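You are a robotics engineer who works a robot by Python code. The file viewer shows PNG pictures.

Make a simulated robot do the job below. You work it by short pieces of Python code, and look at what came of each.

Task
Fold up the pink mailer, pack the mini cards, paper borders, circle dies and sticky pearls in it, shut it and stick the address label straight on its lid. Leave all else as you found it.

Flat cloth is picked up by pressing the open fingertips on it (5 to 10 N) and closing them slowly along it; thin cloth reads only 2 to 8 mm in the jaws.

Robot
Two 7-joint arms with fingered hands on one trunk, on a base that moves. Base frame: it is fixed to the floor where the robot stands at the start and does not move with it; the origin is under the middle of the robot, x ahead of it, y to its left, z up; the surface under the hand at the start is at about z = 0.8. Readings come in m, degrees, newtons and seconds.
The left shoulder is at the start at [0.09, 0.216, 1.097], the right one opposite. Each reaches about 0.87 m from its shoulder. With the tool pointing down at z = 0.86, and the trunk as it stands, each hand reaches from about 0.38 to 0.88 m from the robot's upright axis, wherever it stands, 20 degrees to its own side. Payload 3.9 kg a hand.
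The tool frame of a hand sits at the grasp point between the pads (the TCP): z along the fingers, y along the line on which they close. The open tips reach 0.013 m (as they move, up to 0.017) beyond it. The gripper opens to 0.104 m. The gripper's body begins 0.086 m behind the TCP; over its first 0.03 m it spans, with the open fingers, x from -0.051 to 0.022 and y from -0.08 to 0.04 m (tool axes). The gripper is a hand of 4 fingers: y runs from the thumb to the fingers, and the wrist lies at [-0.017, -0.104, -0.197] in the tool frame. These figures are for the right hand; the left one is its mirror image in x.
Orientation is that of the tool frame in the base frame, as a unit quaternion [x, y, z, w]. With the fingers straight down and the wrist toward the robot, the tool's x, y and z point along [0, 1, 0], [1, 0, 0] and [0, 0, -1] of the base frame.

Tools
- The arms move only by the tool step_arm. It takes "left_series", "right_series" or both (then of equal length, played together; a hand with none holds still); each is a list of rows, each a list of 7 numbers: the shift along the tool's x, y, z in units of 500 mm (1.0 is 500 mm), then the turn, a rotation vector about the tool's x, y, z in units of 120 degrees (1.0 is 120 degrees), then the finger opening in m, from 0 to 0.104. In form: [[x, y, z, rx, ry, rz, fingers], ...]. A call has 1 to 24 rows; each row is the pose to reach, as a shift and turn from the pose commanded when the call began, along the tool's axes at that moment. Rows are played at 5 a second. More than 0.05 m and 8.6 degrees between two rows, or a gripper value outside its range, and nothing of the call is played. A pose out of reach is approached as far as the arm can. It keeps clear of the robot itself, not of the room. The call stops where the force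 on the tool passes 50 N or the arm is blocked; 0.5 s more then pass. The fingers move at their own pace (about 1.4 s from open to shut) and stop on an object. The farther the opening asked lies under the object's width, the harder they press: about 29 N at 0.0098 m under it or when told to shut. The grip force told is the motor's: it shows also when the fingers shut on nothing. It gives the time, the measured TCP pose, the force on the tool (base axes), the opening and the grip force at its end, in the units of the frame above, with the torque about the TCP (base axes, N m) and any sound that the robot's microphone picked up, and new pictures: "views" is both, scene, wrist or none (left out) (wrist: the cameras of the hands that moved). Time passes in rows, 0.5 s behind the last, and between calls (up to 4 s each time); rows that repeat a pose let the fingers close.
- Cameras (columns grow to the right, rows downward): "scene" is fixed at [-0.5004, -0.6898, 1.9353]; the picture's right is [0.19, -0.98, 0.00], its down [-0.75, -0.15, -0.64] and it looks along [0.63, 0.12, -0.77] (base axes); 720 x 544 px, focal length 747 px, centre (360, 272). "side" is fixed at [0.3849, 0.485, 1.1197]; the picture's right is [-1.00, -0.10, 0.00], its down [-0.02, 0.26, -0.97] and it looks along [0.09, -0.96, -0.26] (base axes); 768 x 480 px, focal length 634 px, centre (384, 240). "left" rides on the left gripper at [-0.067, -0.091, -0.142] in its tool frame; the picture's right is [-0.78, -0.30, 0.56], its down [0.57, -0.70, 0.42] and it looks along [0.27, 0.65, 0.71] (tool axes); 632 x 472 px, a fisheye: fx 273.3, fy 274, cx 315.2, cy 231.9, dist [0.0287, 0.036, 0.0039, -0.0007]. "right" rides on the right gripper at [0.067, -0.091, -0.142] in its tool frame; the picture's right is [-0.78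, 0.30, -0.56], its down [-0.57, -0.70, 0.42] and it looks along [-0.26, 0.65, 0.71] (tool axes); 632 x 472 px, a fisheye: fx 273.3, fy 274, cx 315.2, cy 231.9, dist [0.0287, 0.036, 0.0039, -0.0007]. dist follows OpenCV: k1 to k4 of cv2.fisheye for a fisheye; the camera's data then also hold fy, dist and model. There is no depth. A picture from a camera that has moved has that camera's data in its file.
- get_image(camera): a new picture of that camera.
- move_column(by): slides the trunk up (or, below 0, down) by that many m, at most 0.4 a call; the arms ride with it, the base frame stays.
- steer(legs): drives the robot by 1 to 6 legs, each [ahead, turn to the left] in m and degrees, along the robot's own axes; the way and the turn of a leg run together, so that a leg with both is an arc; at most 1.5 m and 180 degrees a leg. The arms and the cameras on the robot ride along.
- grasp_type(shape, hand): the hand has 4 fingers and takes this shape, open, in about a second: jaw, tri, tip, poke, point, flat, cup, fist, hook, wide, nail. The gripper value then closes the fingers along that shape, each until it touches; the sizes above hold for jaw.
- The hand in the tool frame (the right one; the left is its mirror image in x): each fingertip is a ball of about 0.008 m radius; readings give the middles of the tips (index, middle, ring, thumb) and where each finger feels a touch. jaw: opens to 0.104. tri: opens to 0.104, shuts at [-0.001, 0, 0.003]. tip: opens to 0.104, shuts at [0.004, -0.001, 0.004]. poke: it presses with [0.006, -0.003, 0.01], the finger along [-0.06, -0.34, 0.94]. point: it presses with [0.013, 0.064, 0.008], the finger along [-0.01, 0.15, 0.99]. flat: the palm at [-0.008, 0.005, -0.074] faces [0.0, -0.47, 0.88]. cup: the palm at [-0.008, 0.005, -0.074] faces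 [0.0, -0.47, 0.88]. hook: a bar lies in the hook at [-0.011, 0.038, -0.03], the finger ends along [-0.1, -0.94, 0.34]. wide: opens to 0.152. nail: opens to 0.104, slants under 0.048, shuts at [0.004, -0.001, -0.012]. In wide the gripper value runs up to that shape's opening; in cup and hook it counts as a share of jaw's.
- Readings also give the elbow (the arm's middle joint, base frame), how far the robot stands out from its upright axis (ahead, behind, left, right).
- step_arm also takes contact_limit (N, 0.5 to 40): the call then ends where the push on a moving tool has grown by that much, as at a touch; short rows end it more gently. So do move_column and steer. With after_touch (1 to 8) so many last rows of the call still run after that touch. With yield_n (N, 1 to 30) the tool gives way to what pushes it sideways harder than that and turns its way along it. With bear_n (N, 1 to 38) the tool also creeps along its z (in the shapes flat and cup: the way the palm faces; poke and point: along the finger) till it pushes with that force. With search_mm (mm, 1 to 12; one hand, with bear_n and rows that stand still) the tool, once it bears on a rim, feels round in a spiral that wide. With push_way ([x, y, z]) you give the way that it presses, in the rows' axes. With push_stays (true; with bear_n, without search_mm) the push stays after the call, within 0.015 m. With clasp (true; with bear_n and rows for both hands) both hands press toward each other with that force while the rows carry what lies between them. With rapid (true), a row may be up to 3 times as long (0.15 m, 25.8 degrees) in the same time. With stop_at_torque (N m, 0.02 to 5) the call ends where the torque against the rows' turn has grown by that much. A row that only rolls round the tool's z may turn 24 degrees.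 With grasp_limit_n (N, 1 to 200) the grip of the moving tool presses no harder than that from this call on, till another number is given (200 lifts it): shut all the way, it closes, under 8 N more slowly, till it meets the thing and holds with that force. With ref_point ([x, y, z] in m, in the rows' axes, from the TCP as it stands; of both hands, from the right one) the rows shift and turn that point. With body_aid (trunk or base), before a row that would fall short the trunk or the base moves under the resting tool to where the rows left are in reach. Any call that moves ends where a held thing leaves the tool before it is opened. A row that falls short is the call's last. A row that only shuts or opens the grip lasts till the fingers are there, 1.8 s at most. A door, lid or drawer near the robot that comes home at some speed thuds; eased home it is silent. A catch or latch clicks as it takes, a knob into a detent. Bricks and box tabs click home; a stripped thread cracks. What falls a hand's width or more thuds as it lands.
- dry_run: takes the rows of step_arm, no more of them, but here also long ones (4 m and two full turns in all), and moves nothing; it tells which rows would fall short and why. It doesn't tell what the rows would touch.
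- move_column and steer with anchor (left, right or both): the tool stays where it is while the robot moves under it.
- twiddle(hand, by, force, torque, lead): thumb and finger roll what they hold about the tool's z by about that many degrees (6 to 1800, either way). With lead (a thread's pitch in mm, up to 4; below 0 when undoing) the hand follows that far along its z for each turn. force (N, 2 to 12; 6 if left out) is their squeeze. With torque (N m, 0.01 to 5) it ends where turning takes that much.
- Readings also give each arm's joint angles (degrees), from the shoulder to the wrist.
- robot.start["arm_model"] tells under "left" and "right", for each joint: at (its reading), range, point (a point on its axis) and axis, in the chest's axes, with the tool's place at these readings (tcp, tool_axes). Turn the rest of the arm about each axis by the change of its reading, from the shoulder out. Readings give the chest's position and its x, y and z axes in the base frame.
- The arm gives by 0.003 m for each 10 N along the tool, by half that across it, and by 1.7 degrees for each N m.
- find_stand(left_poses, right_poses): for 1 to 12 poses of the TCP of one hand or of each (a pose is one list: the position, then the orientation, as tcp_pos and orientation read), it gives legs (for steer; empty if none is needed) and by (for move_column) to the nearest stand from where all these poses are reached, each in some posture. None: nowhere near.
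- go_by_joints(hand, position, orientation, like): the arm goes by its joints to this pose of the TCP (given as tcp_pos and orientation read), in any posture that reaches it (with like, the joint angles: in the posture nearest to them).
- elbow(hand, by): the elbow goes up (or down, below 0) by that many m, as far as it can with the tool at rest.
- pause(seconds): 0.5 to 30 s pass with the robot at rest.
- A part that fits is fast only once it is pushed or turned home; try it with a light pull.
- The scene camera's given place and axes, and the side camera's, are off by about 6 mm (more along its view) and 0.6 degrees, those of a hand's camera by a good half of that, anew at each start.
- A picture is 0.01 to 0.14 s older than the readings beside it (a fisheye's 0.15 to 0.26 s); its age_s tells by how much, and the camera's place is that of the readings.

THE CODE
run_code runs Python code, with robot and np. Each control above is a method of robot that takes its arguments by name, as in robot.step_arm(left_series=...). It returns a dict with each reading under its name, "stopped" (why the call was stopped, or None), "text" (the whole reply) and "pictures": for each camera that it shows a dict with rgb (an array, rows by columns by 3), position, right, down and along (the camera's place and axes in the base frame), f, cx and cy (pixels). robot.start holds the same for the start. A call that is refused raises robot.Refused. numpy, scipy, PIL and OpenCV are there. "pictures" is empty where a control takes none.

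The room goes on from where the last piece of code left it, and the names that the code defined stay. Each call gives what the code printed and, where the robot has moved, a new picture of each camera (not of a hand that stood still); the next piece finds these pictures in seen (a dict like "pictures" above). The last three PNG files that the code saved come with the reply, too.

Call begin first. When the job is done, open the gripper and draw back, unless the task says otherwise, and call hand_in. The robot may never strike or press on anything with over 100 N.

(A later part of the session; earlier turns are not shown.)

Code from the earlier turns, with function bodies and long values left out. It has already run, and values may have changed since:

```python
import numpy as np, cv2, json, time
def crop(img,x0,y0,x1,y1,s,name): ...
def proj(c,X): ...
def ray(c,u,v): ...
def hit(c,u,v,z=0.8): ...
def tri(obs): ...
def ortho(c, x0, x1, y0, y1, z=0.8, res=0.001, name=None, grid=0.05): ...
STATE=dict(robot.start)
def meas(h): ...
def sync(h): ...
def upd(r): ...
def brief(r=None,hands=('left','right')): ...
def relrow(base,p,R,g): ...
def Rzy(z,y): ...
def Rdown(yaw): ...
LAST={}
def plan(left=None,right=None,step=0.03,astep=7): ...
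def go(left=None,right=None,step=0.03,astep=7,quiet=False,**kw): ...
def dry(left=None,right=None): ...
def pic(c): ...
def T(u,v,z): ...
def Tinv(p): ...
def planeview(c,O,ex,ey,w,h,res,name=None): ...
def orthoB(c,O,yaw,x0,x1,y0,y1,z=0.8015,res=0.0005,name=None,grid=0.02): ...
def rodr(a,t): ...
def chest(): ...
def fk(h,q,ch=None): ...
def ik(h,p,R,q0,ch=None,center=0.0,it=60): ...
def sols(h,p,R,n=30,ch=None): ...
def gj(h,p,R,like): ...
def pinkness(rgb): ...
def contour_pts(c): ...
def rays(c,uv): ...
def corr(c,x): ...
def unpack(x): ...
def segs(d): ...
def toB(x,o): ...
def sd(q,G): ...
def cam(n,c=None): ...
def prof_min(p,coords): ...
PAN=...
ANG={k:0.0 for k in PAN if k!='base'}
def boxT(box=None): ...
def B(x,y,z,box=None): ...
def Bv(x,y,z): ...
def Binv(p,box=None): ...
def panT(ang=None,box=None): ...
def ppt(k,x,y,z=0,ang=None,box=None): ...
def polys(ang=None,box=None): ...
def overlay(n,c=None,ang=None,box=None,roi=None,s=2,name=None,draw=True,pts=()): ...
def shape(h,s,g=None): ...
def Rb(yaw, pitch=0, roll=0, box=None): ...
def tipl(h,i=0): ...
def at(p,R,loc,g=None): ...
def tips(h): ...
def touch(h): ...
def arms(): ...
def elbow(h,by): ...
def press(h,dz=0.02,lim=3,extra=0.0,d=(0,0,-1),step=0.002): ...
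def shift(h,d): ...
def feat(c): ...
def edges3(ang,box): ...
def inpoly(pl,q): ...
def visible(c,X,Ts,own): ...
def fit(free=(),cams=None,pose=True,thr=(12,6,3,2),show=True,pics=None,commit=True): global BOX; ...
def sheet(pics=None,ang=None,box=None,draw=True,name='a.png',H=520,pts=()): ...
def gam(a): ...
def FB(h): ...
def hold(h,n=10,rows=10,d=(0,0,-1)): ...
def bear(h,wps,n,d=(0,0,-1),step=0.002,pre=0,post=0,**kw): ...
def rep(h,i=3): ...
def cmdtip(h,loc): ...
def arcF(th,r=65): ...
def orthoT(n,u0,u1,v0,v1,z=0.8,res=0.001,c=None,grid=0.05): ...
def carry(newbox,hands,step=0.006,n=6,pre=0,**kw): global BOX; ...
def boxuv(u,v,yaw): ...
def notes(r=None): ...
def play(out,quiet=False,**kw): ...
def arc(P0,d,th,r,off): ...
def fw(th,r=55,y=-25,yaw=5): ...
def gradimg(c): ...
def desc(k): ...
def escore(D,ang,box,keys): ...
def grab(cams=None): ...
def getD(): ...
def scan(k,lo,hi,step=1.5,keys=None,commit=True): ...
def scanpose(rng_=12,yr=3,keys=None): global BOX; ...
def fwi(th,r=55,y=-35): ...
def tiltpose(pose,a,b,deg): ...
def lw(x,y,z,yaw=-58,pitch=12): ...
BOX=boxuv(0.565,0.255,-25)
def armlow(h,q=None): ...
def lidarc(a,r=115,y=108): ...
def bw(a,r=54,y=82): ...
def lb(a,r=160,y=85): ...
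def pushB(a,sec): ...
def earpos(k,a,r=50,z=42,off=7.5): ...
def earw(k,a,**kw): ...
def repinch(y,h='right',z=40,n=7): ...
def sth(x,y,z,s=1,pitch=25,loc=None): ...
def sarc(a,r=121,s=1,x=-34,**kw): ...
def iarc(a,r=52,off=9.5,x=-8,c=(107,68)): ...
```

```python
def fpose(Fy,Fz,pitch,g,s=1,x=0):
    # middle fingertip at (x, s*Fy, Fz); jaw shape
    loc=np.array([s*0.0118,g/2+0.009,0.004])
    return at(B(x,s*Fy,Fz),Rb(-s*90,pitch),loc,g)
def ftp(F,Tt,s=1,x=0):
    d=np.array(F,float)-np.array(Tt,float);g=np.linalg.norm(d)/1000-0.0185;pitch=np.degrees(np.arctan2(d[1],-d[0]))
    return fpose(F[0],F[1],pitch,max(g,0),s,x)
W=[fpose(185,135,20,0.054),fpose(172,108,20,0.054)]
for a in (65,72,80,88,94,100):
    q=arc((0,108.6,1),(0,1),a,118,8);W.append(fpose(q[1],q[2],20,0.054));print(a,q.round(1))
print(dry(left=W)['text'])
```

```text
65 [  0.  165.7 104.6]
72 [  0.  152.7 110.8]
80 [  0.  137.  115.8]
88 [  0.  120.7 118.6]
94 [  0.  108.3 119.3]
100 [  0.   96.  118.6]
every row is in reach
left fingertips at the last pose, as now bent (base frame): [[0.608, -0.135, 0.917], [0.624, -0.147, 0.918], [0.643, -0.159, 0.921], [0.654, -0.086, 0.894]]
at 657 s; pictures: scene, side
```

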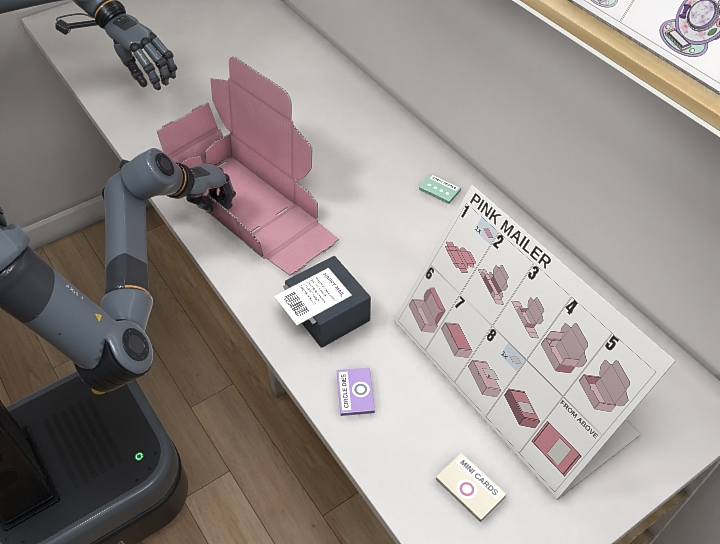

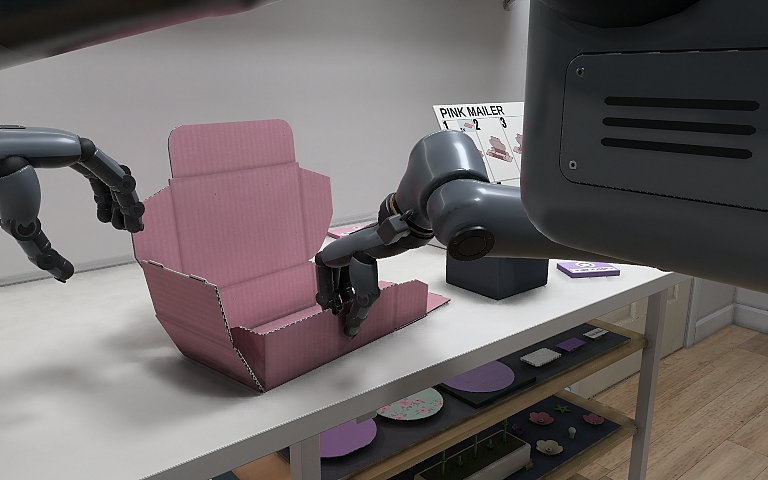

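```python
go(left=W[:2],step=0.015,quiet=True);rep('left',1)
go(left=W[2:],step=0.008,quiet=True,contact_limit=12);rep('left',1);print(tips('left'),FB('right'),armlow('left'))
ANG['SL']=88;ANG['rL']=25
grab();scan('SL',75,100,keys=['SL']);scan('rL',0,70);fit(['SL','rL','IL'],thr=(4,3,2),pics=LAST['pics'])
```

```text
left tip [  2.2 171.9 108.4] F [ 0.4 -0.3  0.2] touch None open 0.0533 
left tip [  0.4  96.4 116.5] F [0.4 1.1 0.4] touch [None, [-1.8, 80.9, 127.0], None, None] open 0.0542 
[[-22.3  97.6 116. ]
 [  0.4  96.4 116.5]
 [ 21.3  98.1 119.3]
 [-11.9 164.   92.9]] [ 0.  -0.4  8.9] 0.186
scan SL [(94.5, 57.6)] median 48.5
scan rL [(13.5, 85.8), (19.5, 79.5), (28.5, 74.6)] median 69.0
fit rms 0.96 inl [(211, 700), (402, 664), (132, 700), (388, 700)] box u,v [0.5638 0.2336] yaw -34.3 d [-1.2 -0.1  0.4] {'SL': (94.4, 0.3), 'rL': (7.5, 2.9), 'IL': (8.3, 2.7)}
at 662 s; pictures: scene, left, side, a.png
```

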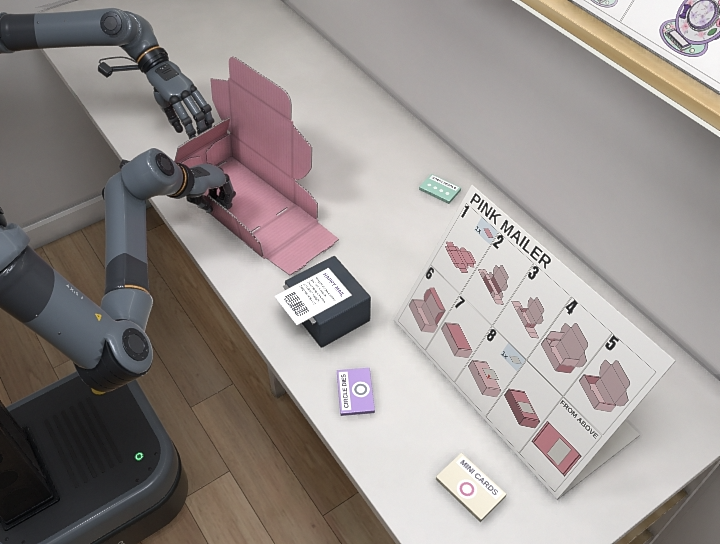

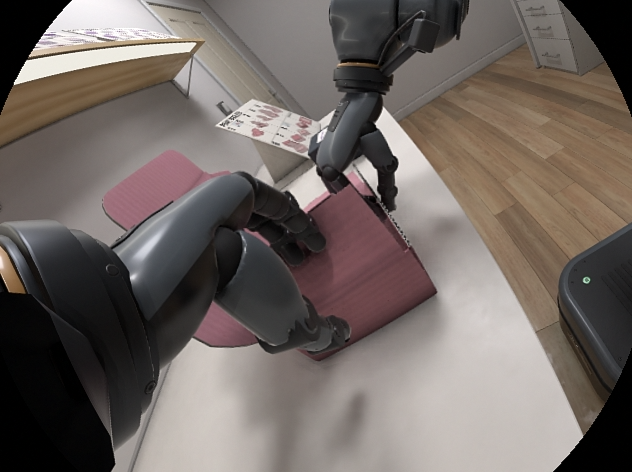

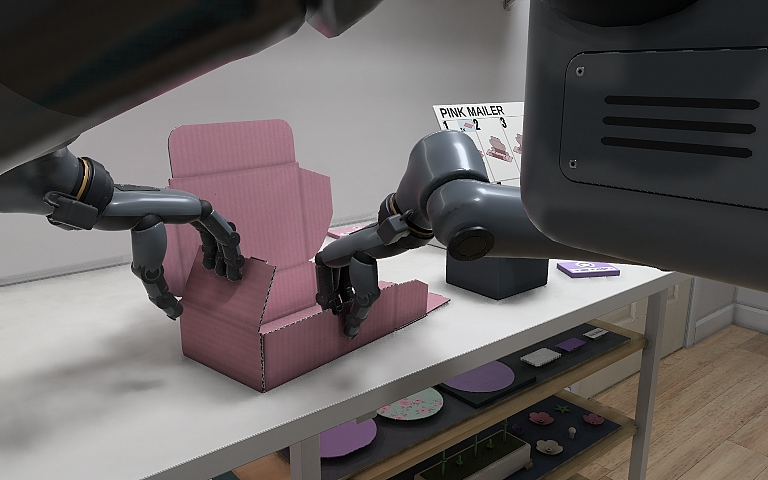

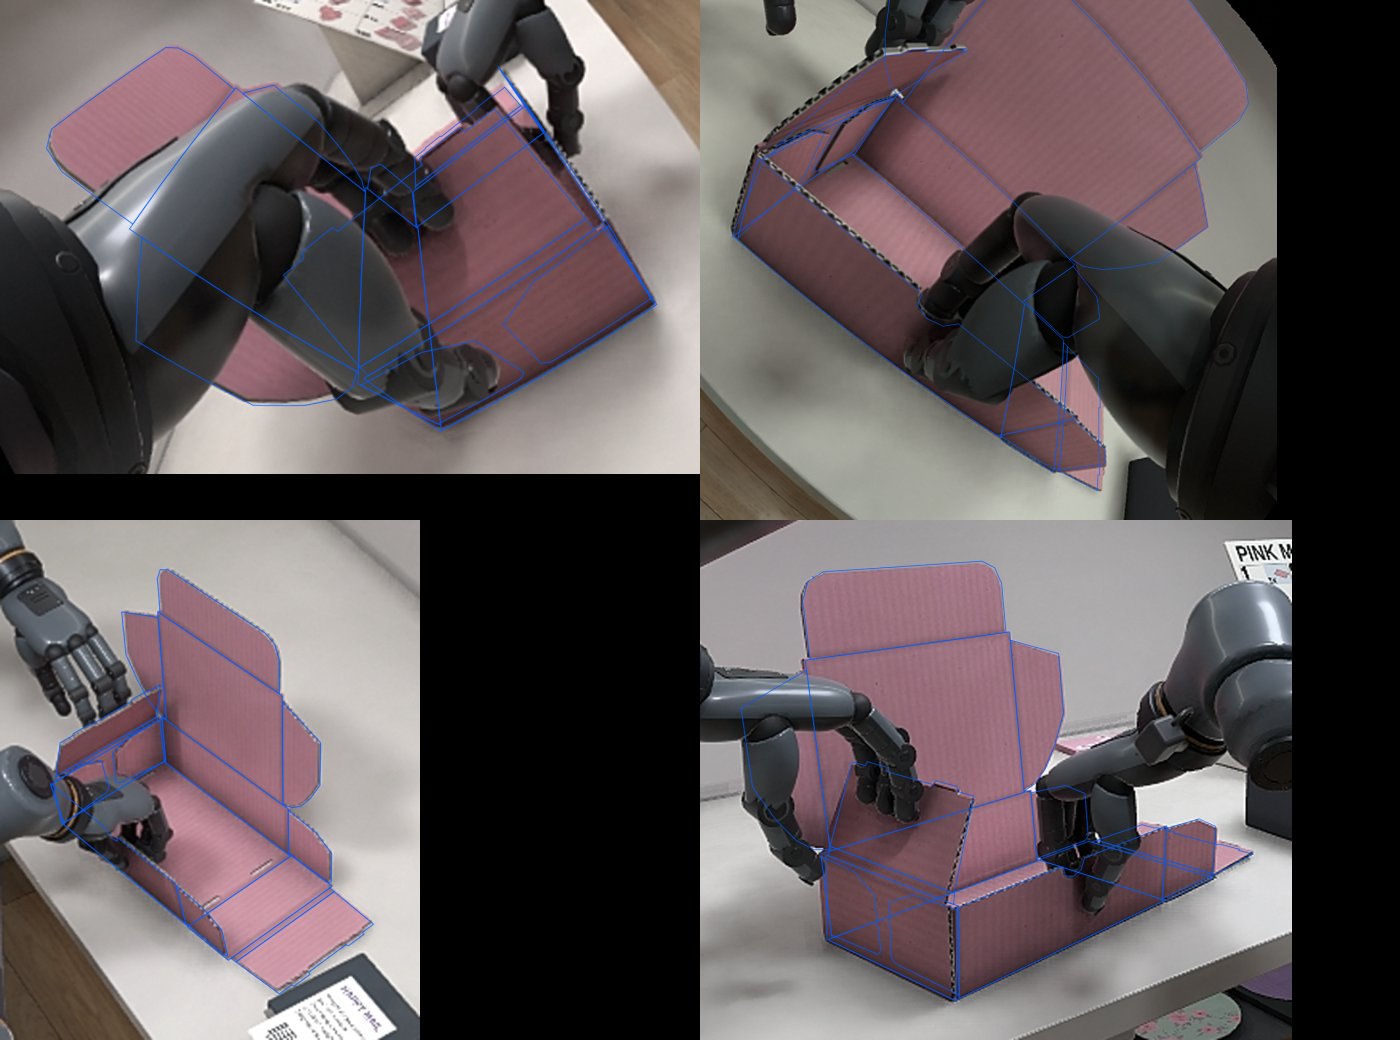

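```python
W=[]
for th in (120,130,140,150,160,170,180):
    c=(np.interp(th,[110,180],[104,100]),np.interp(th,[110,180],[70,67]))
    q=arc((0,c[0],c[1]),(0,1),th,47,7.5);W.append(fpose(q[1],q[2],20,0.054));print(th,q.round(1))
go(left=W,step=0.008,quiet=True,contact_limit=12);rep('left',1);print(tips('left'),FB('right'),armlow('left'))
ANG['rL']=45;ANG['IL']=40
grab();scan('SL',85,100,keys=['SL']);scan('IL',0,90);fit(['SL','rL','IL'],thr=(4,3,2),pics=LAST['pics'])
```

```text
120 [  0.   86.4 114. ]
130 [  0.   78.4 110. ]
140 [  0.   71.1 104.7]
150 [ 0.  64.8 98.3]
160 [ 0.  59.5 91. ]
170 [ 0.  55.6 83. ]
180 [ 0.  53.  74.5]
left tip [-0.5 52.8 72.9] F [-0.1  1.2  2.3] touch [None, [-0.2, 50.6, 63.9], None, None] open 0.0544 
[[-21.5  54.3  72.2]
 [ -0.5  52.8  72.9]
 [ 21.4  55.7  75.6]
 [-11.7 121.6  49. ]] [0.2 0.  9. ] 0.141
scan SL [(91.0, 55.4)] median 43.7
scan IL [(49.5, 49.7), (6.0, 31.1), (21.0, 30.0)] median 30.5
fit rms 0.89 inl [(129, 700), (408, 700), (131, 700), (446, 700)] box u,v [0.5646 0.2338] yaw -34.6 d [ 0.7 -0.3 -0.4] {'SL': (87.5, 0.2), 'rL': (84.6, 3.3), 'IL': (11.9, 3.8)}
at 665 s; pictures: scene, left, side, a.png
```

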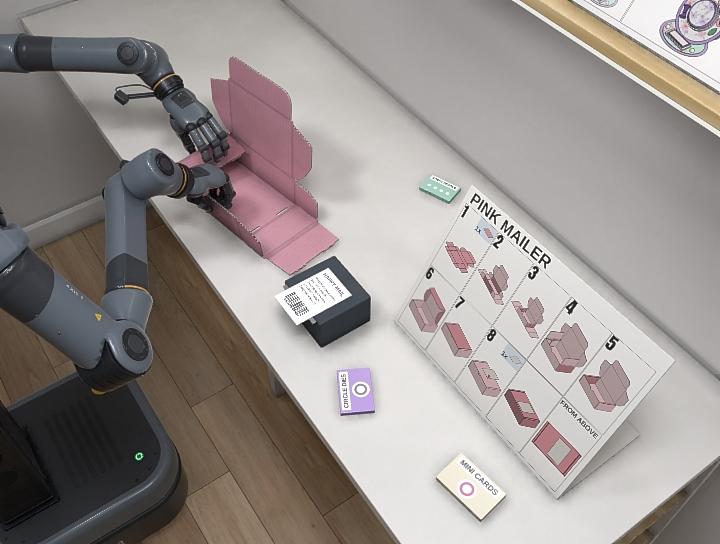

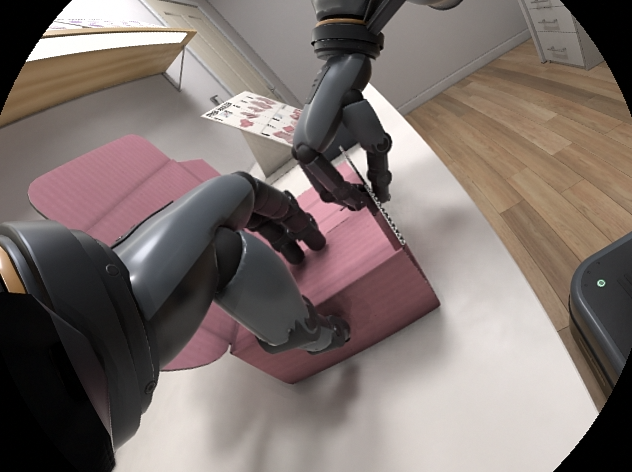

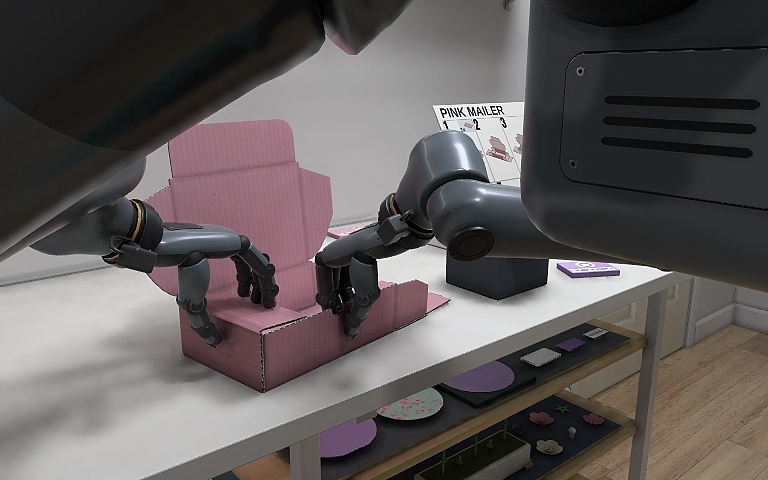

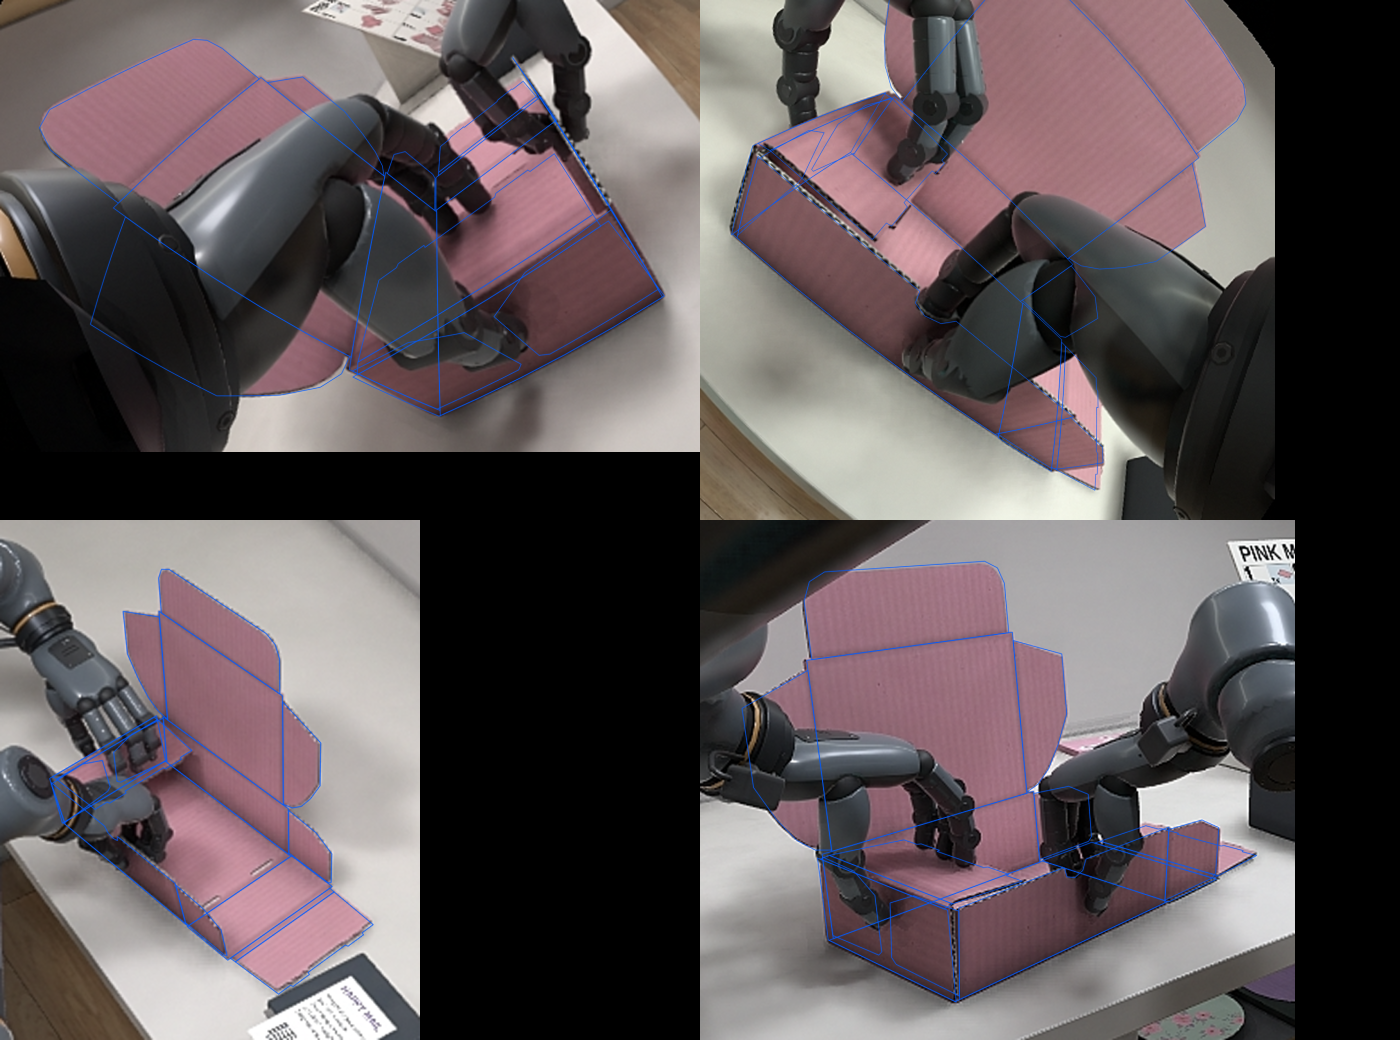

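```python
def rollFT(th,r=47,ty=117.3):
    q=arc((0,np.interp(th,[180,270],[101,101.4]),66),(0,1),th,r,7.5)
    return (q[1],q[2]),(ty,np.interp(th,[180,200,220,240,255,270],[50,40,33,28,24,21]))
ths=np.arange(180,285.1,0.25);gs=np.array([np.linalg.norm(np.subtract(*rollFT(t)))/1000-0.0185 for t in ths])
def rollrows(glist,s=1):
    W=[]
    for g in glist:
        th=np.interp(-g,-gs,ths);F,Tt=rollFT(th);W.append(ftp(F,Tt,s));print('g',g,'th %.0f'%th,np.round(F,1),np.round(Tt,1))
    return W
def roll1(s=1):
    W=[]
    for th in (184,188,192,196,200):
        F,Tt=rollFT(th);d=np.subtract(F,Tt);W.append(fpose(F[0],F[1],np.degrees(np.arctan2(d[1],-d[0])),0.049,s))
    return W
go(left=roll1(),step=0.02,quiet=True,grasp_limit_n=15);rep('left',1);print(tips('left'))
W=rollrows([0.045,0.041,0.037,0.033,0.029])
go(left=W,step=0.02,quiet=True);rep('left',1);print(tips('left'),FB('right'),armlow('left'),STATE['left_grip_force'] if 'left_grip_force' in STATE else '')
ANG['SL']=90;ANG['rL']=90;ANG['IL']=58
grab();scan('SL',85,100,keys=['SL']);scan('IL',30,90);fit(['SL','rL','IL'],thr=(4,3,2),pics=LAST['pics'])
```

```text
left tip [ 1.  57.7 55.6] F [-0.2 -0.1  3. ] touch [[-19.6, 62.9, 48.4], None, [26.6, 63.7, 49.3], [-9.8, 109.7, 40.7]] open 0.0459 
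[[-20.1  59.7  54.7]
 [  1.   57.7  55.6]
 [ 21.3  63.4  58.7]
 [ -9.3 117.6  41.4]]
g 0.045 th 206 [55.5 52.5] [117.3  38.1]
g 0.041 th 216 [58.7 44.6] [117.3  34.5]
g 0.037 th 224 [62.2 38.7] [117.3  32. ]
g 0.033 th 231 [65.9 34.1] [117.3  30.2]
g 0.029 th 238 [69.8 30.3] [117.3  28.6]
left tip [ 0.6 69.  31.5] F [0.3 1.3 3.3] touch [[-19.5, 76.5, 27.4], None, [21.3, 78.2, 31.0], [-10.8, 112.2, 30.2]] open 0.0359 
[[-18.5  70.1  31.1]
 [  0.6  69.   31.5]
 [ 20.7  73.   34.7]
 [-10.6 118.7  31.4]] [-0.5 -2.8 10.1] 0.143 6.5
scan SL [(89.5, 53.0)] median 42.2
scan IL [(49.5, 30.4), (31.5, 29.7), (39.0, 25.1)] median 23.2
fit rms 0.92 inl [(154, 700), (357, 700), (121, 700), (434, 700)] box u,v [0.5641 0.2321] yaw -34.8 d [-1.6 -0.9 -0.2] {'SL': (86.3, 0.2), 'rL': (68.0, 3.7), 'IL': (73.9, 3.8)}
at 669 s; pictures: scene, left, side, a.png
```

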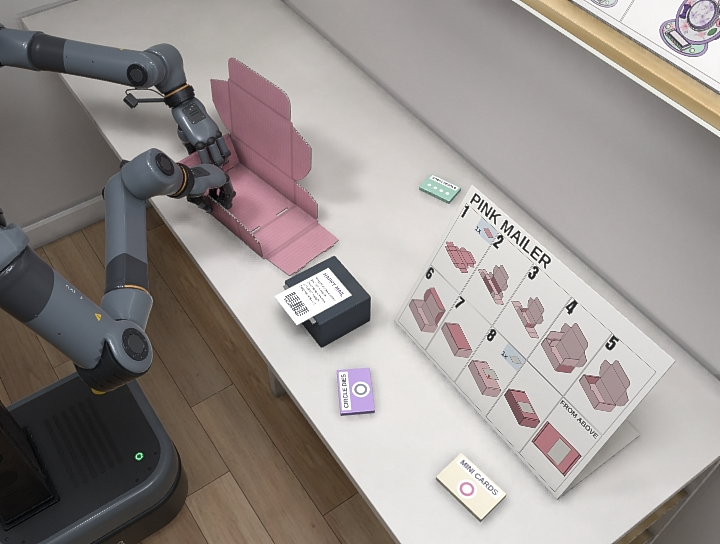

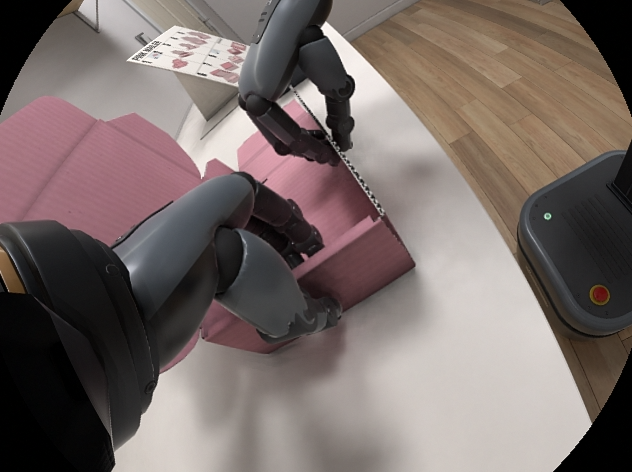

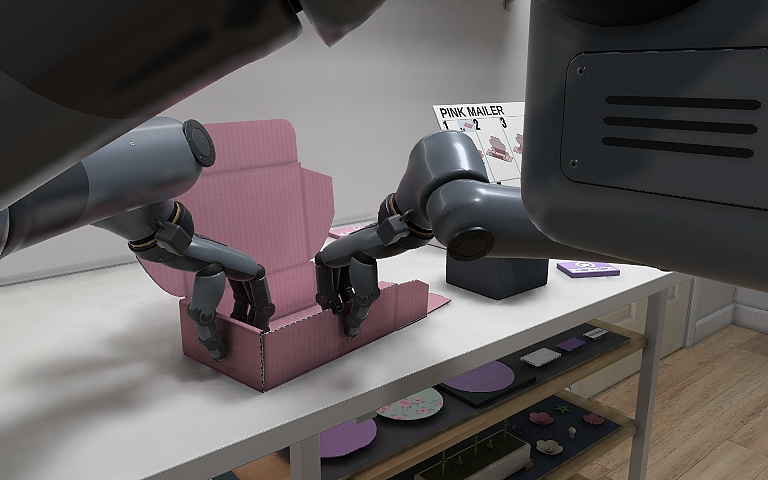

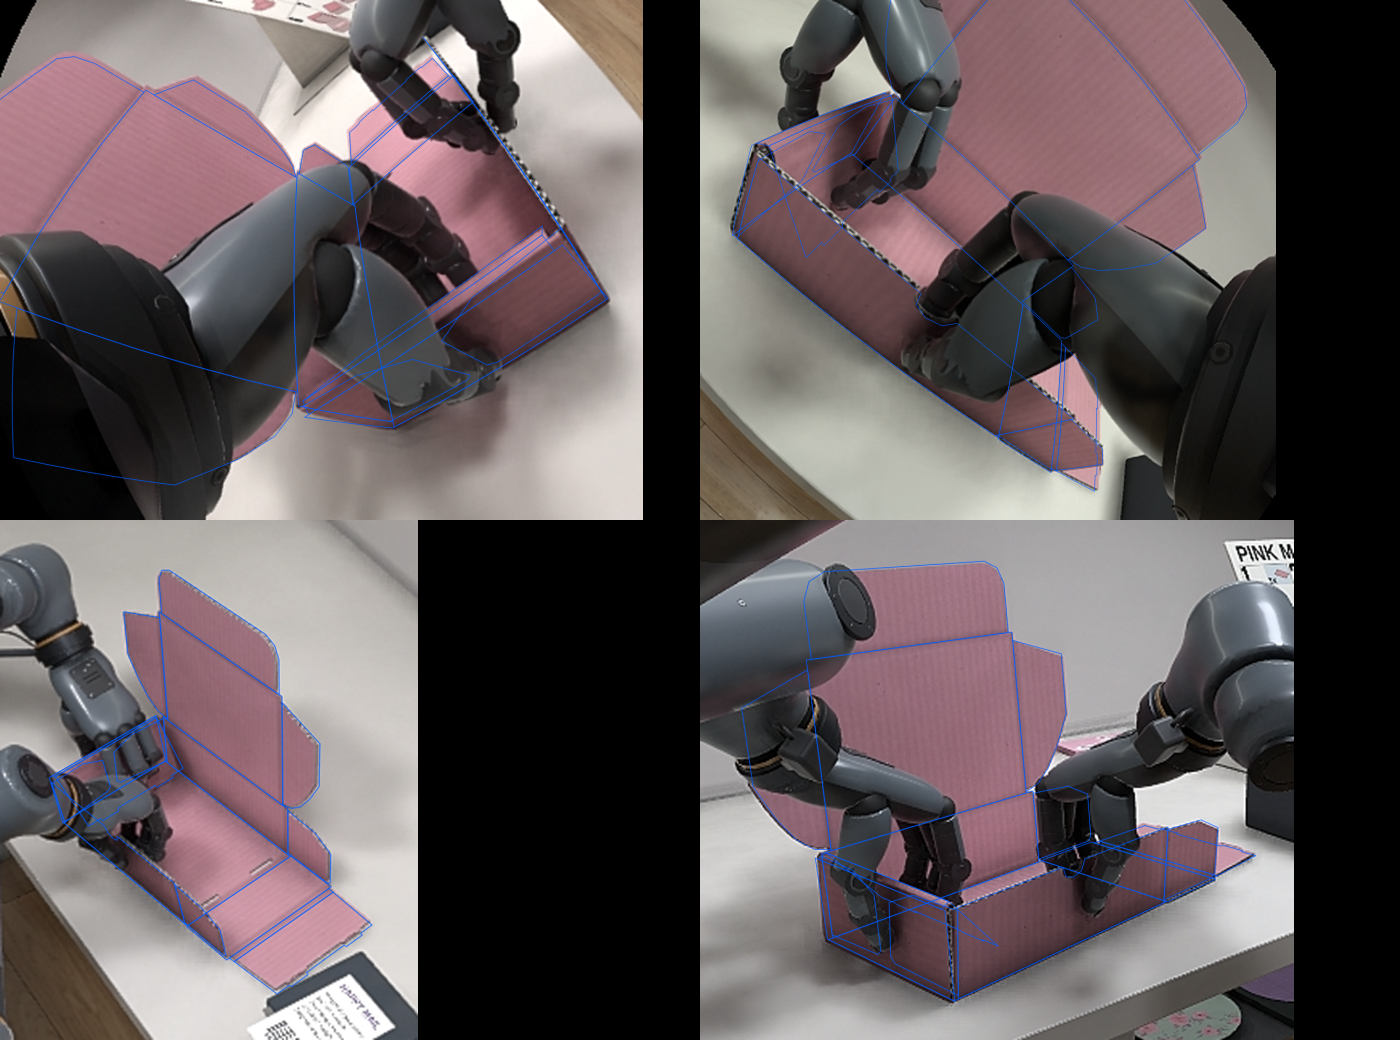

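```python
W=rollrows([0.025,0.021,0.017,0.013,0.009,0.005])
r=go(left=W,step=0.02,quiet=True);rep('left',1);print(tips('left'),FB('right'),STATE['left_grip_force']);print(r['text'][-900:])
ANG['SL']=90;ANG['rL']=90;ANG['IL']=85
grab();scan('SL',85,100,keys=['SL']);fit(['SL','rL','IL'],thr=(4,3,2),pics=LAST['pics'])
```

```text
g 0.025 th 244 [73.8 27.1] [117.3  27. ]
g 0.021 th 249 [77.8 24.6] [117.3  25.5]
g 0.017 th 255 [81.8 22.6] [117.3  24. ]
g 0.013 th 260 [85.9 21. ] [117.3  23. ]
g 0.009 th 265 [89.9 19.8] [117.3  22. ]
g 0.005 th 270 [93.9 19. ] [117.3  21. ]
left tip [ 1.4 81.4 28.6] F [-0.8 -2.2 14.6] touch [[-18.9, 87.1, 25.4], [1.5, 86.9, 24.0], [22.1, 87.9, 28.8], [-9.1, 111.8, 30.6]] open 0.0252 
[[-18.4  82.1  26.6]
 [  1.4  81.4  28.6]
 [ 21.7  82.8  29.9]
 [ -8.9 117.2  30.2]] [2.5 0.2 9.1] 14.7
374]
right_orientation: [0.863, 0.503, 0.025, 0.038]
right_contact_force: [2.2, -1.3, 9.1]
right_still pressing with: 10
right_wrist_torque: [-0.01, -0.03, 0.01]
right_opening: 0.0001
right_grip_force: 21.9
right_shape: jaw
right_fingertips: [[0.0071, 0.0059, 0.0039], [-0.0112, 0.0045, 0.0026], [-0.0297, 0.0041, -0.0001], [-0.0005, -0.008, 0.0018]]
right_touch: [[0.0079, 0.0018, 0.0042], [-0.0115, 0.0, 0.0029], [-0.0295, -0.0019, -0.0007], [-0.0013, -0.0032, 0.0023]]
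right_joint angles: [17.1, 33.2, -54.9, 118.0, -0.1, -70.6, 54.1]
right_elbow: [0.0455, -0.2086, 0.9695]
left joints allow a turn about the tool's z of: [160.0, -90.0]
trunk travel left (down, up): [-0.659, 0.281]
robot x, y, heading: [0.1653, 0.1682, -44.8]
stands out: [0.584, 0.241, 0.481, 0.429]
chest position: [0.1684, 0.1692, 1.2062]
chest axes: [[0.7112, -0.703, 0.0021], [0.703, 0.7112, 0.0005], [-0.0018, 0.0011, 1.0]]
scan SL [(89.5, 51.6)] median 40.1
fit rms 0.92 inl [(127, 700), (399, 700), (135, 700), (415, 700)] box u,v [0.5635 0.233 ] yaw -35.1 d [ 0.2  1.1 -0.2] {'SL': (87.1, 0.2), 'rL': (65.2, 4.2), 'IL': (107.1, 3.8)}
at 671 s; pictures: scene, left, side, a.png
```

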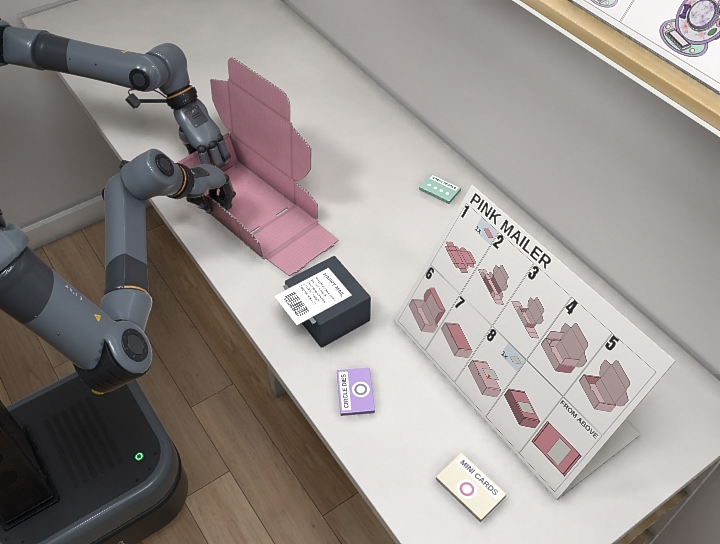

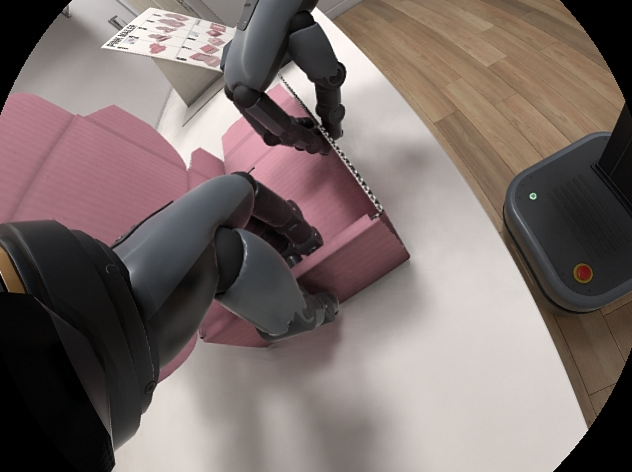

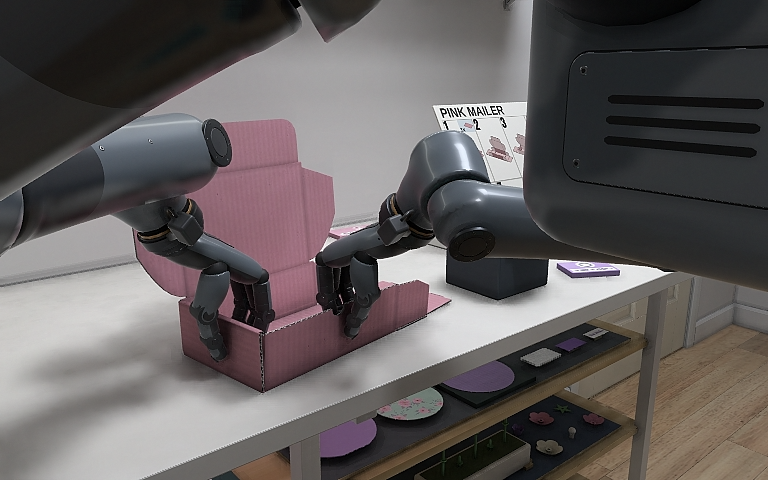

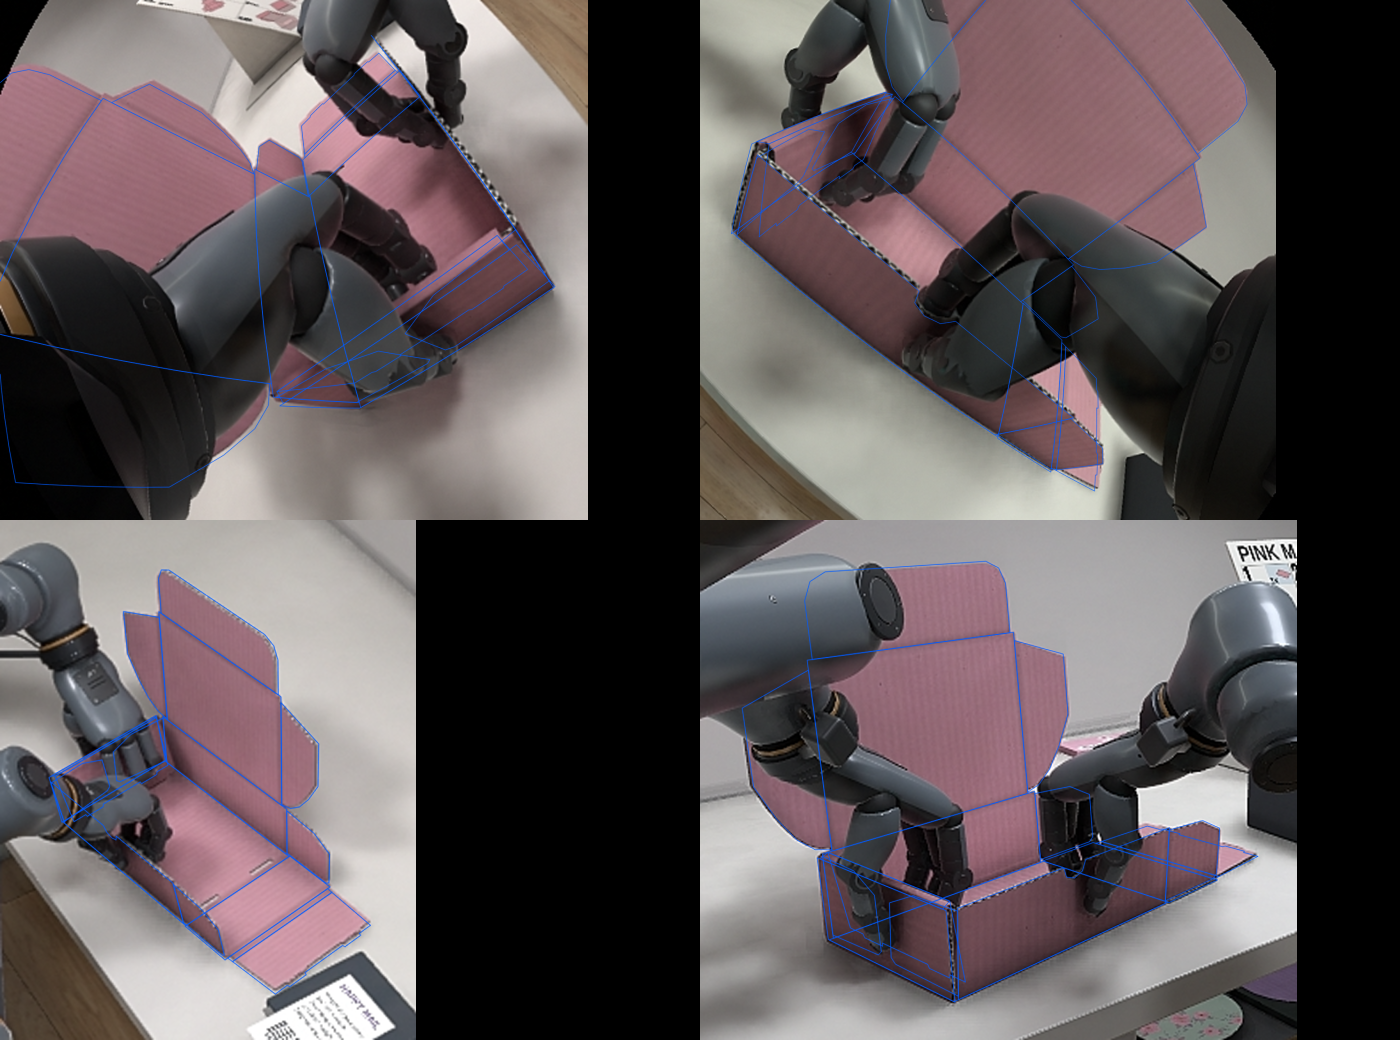

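```python
for i in range(3):
    r=go(left=[shift('left',(0,0,0.0025))]*2,step=0.002,quiet=True);rep('left',1);print(tips('left')[[1,3]],FB('right'),STATE['left_grip_force'])
    if FB('left')[2]<1: break
```

```text
left tip [ 1.9 81.2 27.3] F [-0.7 -3.7 10. ] touch [[-17.5, 86.4, 25.0], [2.3, 86.3, 24.0], [21.4, 88.1, 28.0], [-8.7, 110.5, 30.4]] open 0.0251 
[[  1.9  81.2  27.3]
 [ -8.9 116.6  30.4]] [ 0.5 -0.4  9. ] 14.9
left tip [ 1.4 82.6 27.3] F [ 0.1 -3.6  4.5] touch [[-18.8, 87.2, 25.1], [2.1, 87.6, 24.5], [21.3, 89.0, 28.4], [-9.6, 111.0, 31.2]] open 0.0246 
[[  1.4  82.6  27.3]
 [ -9.6 117.3  31. ]] [ 0.3 -0.6  9.5] 15.2
left tip [ 1.  82.8 27.5] F [ 0.8 -4.3  1.3] touch [[-18.5, 88.4, 25.4], [1.3, 88.4, 24.6], [20.7, 89.4, 28.8], [-10.1, 111.8, 31.3]] open 0.0248 
[[  1.   82.8  27.5]
 [-10.  117.5  31.2]] [-0.6  0.4 10.8] 15.1
at 673 s; pictures: scene, side
```

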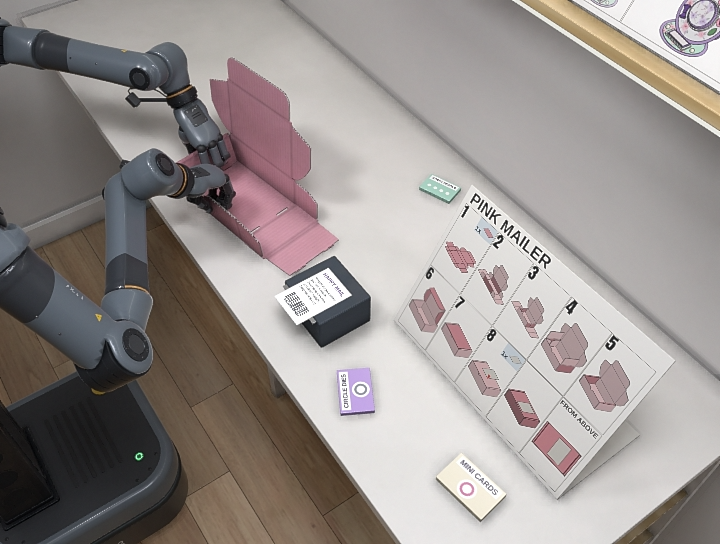

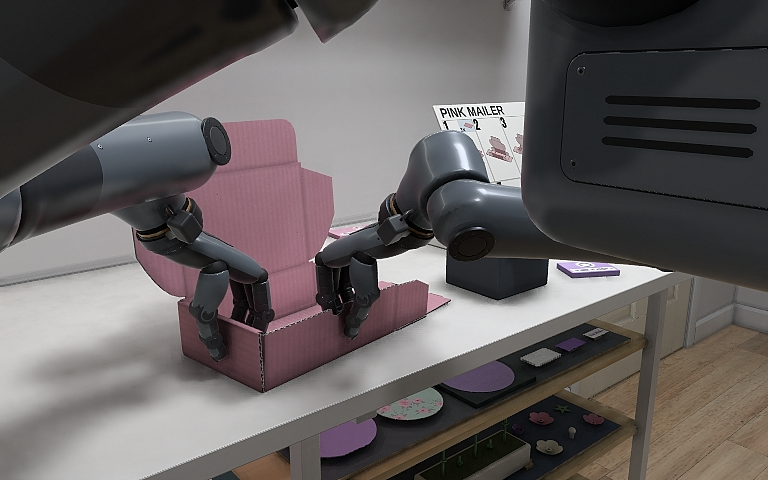

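```python
P=grab()
from PIL import Image
def zoom(items,fn='z.png',sz=640,g=0.7):
    ims=[]
    for n,p,w in items:
        c=cam(n,LAST['pics'][n]);u,v=proj(c,np.array([p]))[0];im=Image.fromarray(LAST['pics'][n]['rgb']).crop((int(u-w),int(v-w),int(u+w),int(v+w))).resize((sz,sz),Image.LANCZOS)
        a=(255*(np.asarray(im)/255.)**g).astype(np.uint8);ims.append(a)
    while len(ims)%2: ims.append(np.zeros_like(ims[0]))
    Image.fromarray(np.vstack([np.hstack(ims[i:i+2]) for i in range(0,len(ims),2)])).save(fn)
zoom([('right',B(-70,100,55),30),('right',B(30,90,25),60),('left',B(-60,100,60),45),('side',B(-70,100,50),40)])
```

```text
at 673 s; pictures: z.png
```

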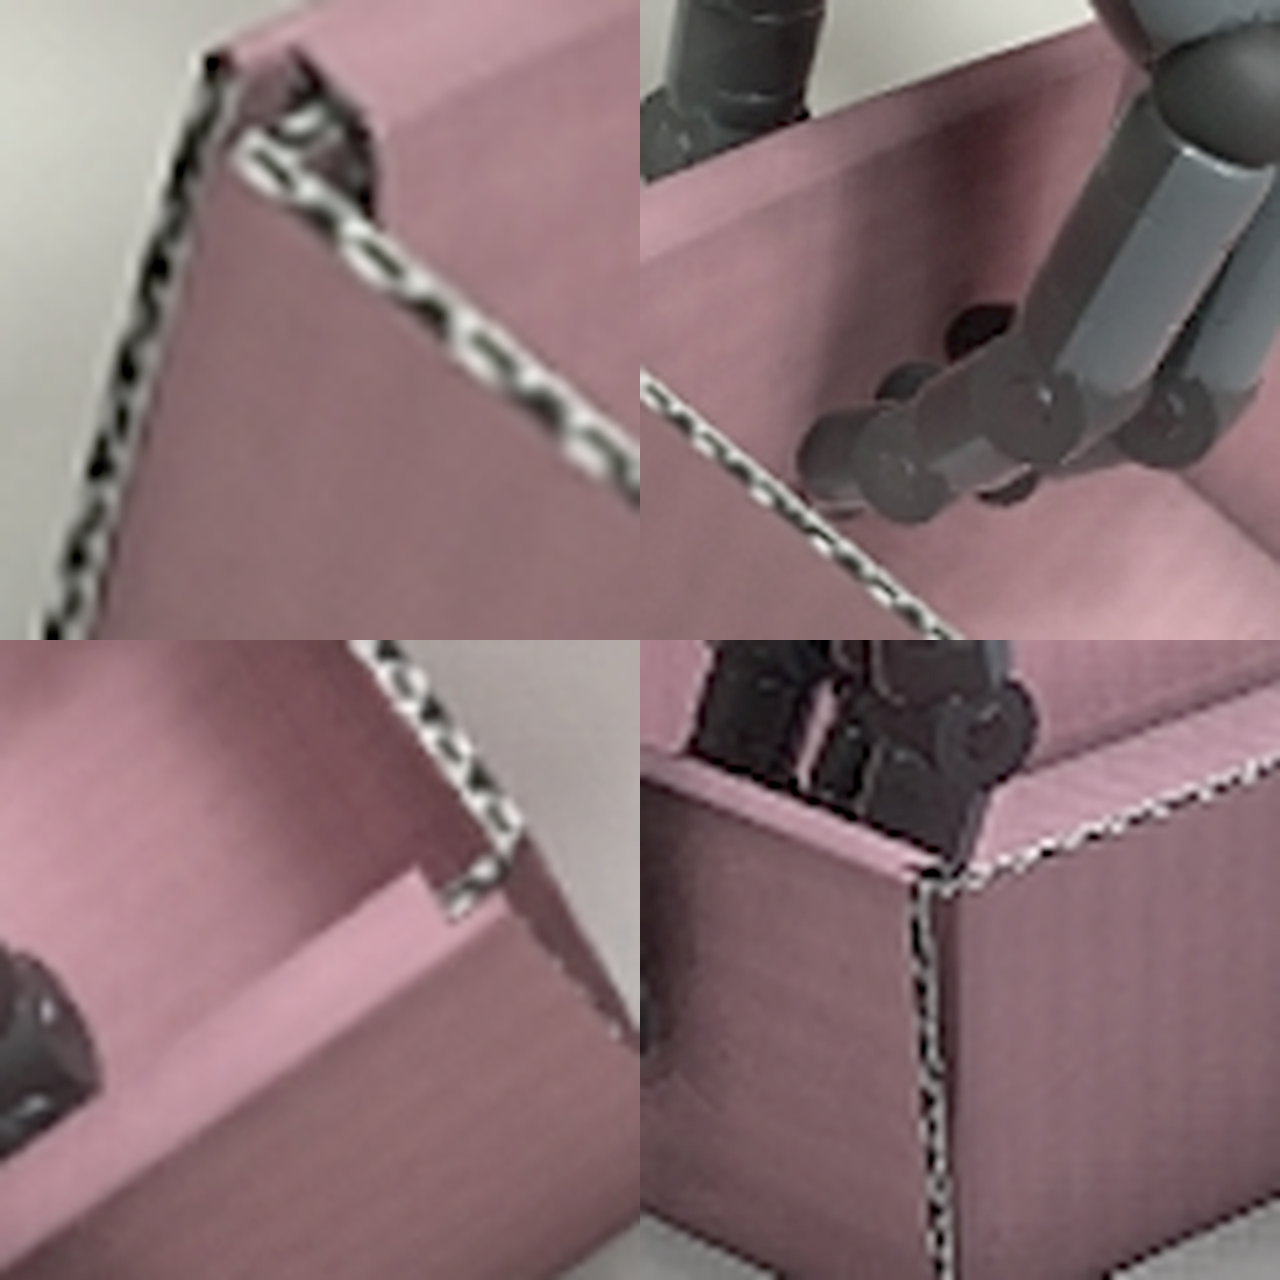

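```python
r=go(left=[(None,None,0.0)]*4,quiet=True,grasp_limit_n=30);rep('left',1);print(tips('left'),FB('right'),STATE['left_grip_force'])
```

```text
left tip [ 0.8 94.1 28.1] F [0.7 4.1 1.2] touch [[-18.8, 100.5, 27.5], [1.2, 99.9, 29.2], [20.9, 100.1, 31.1], [-9.1, 110.5, 31.7]] open 0.0126 
[[-18.5  94.8  27.3]
 [  0.8  94.1  28.1]
 [ 21.3  92.7  31.2]
 [ -9.4 115.4  31.2]] [-1.4 -3.4 10.4] 29.7
at 674 s; pictures: scene, left, side
```

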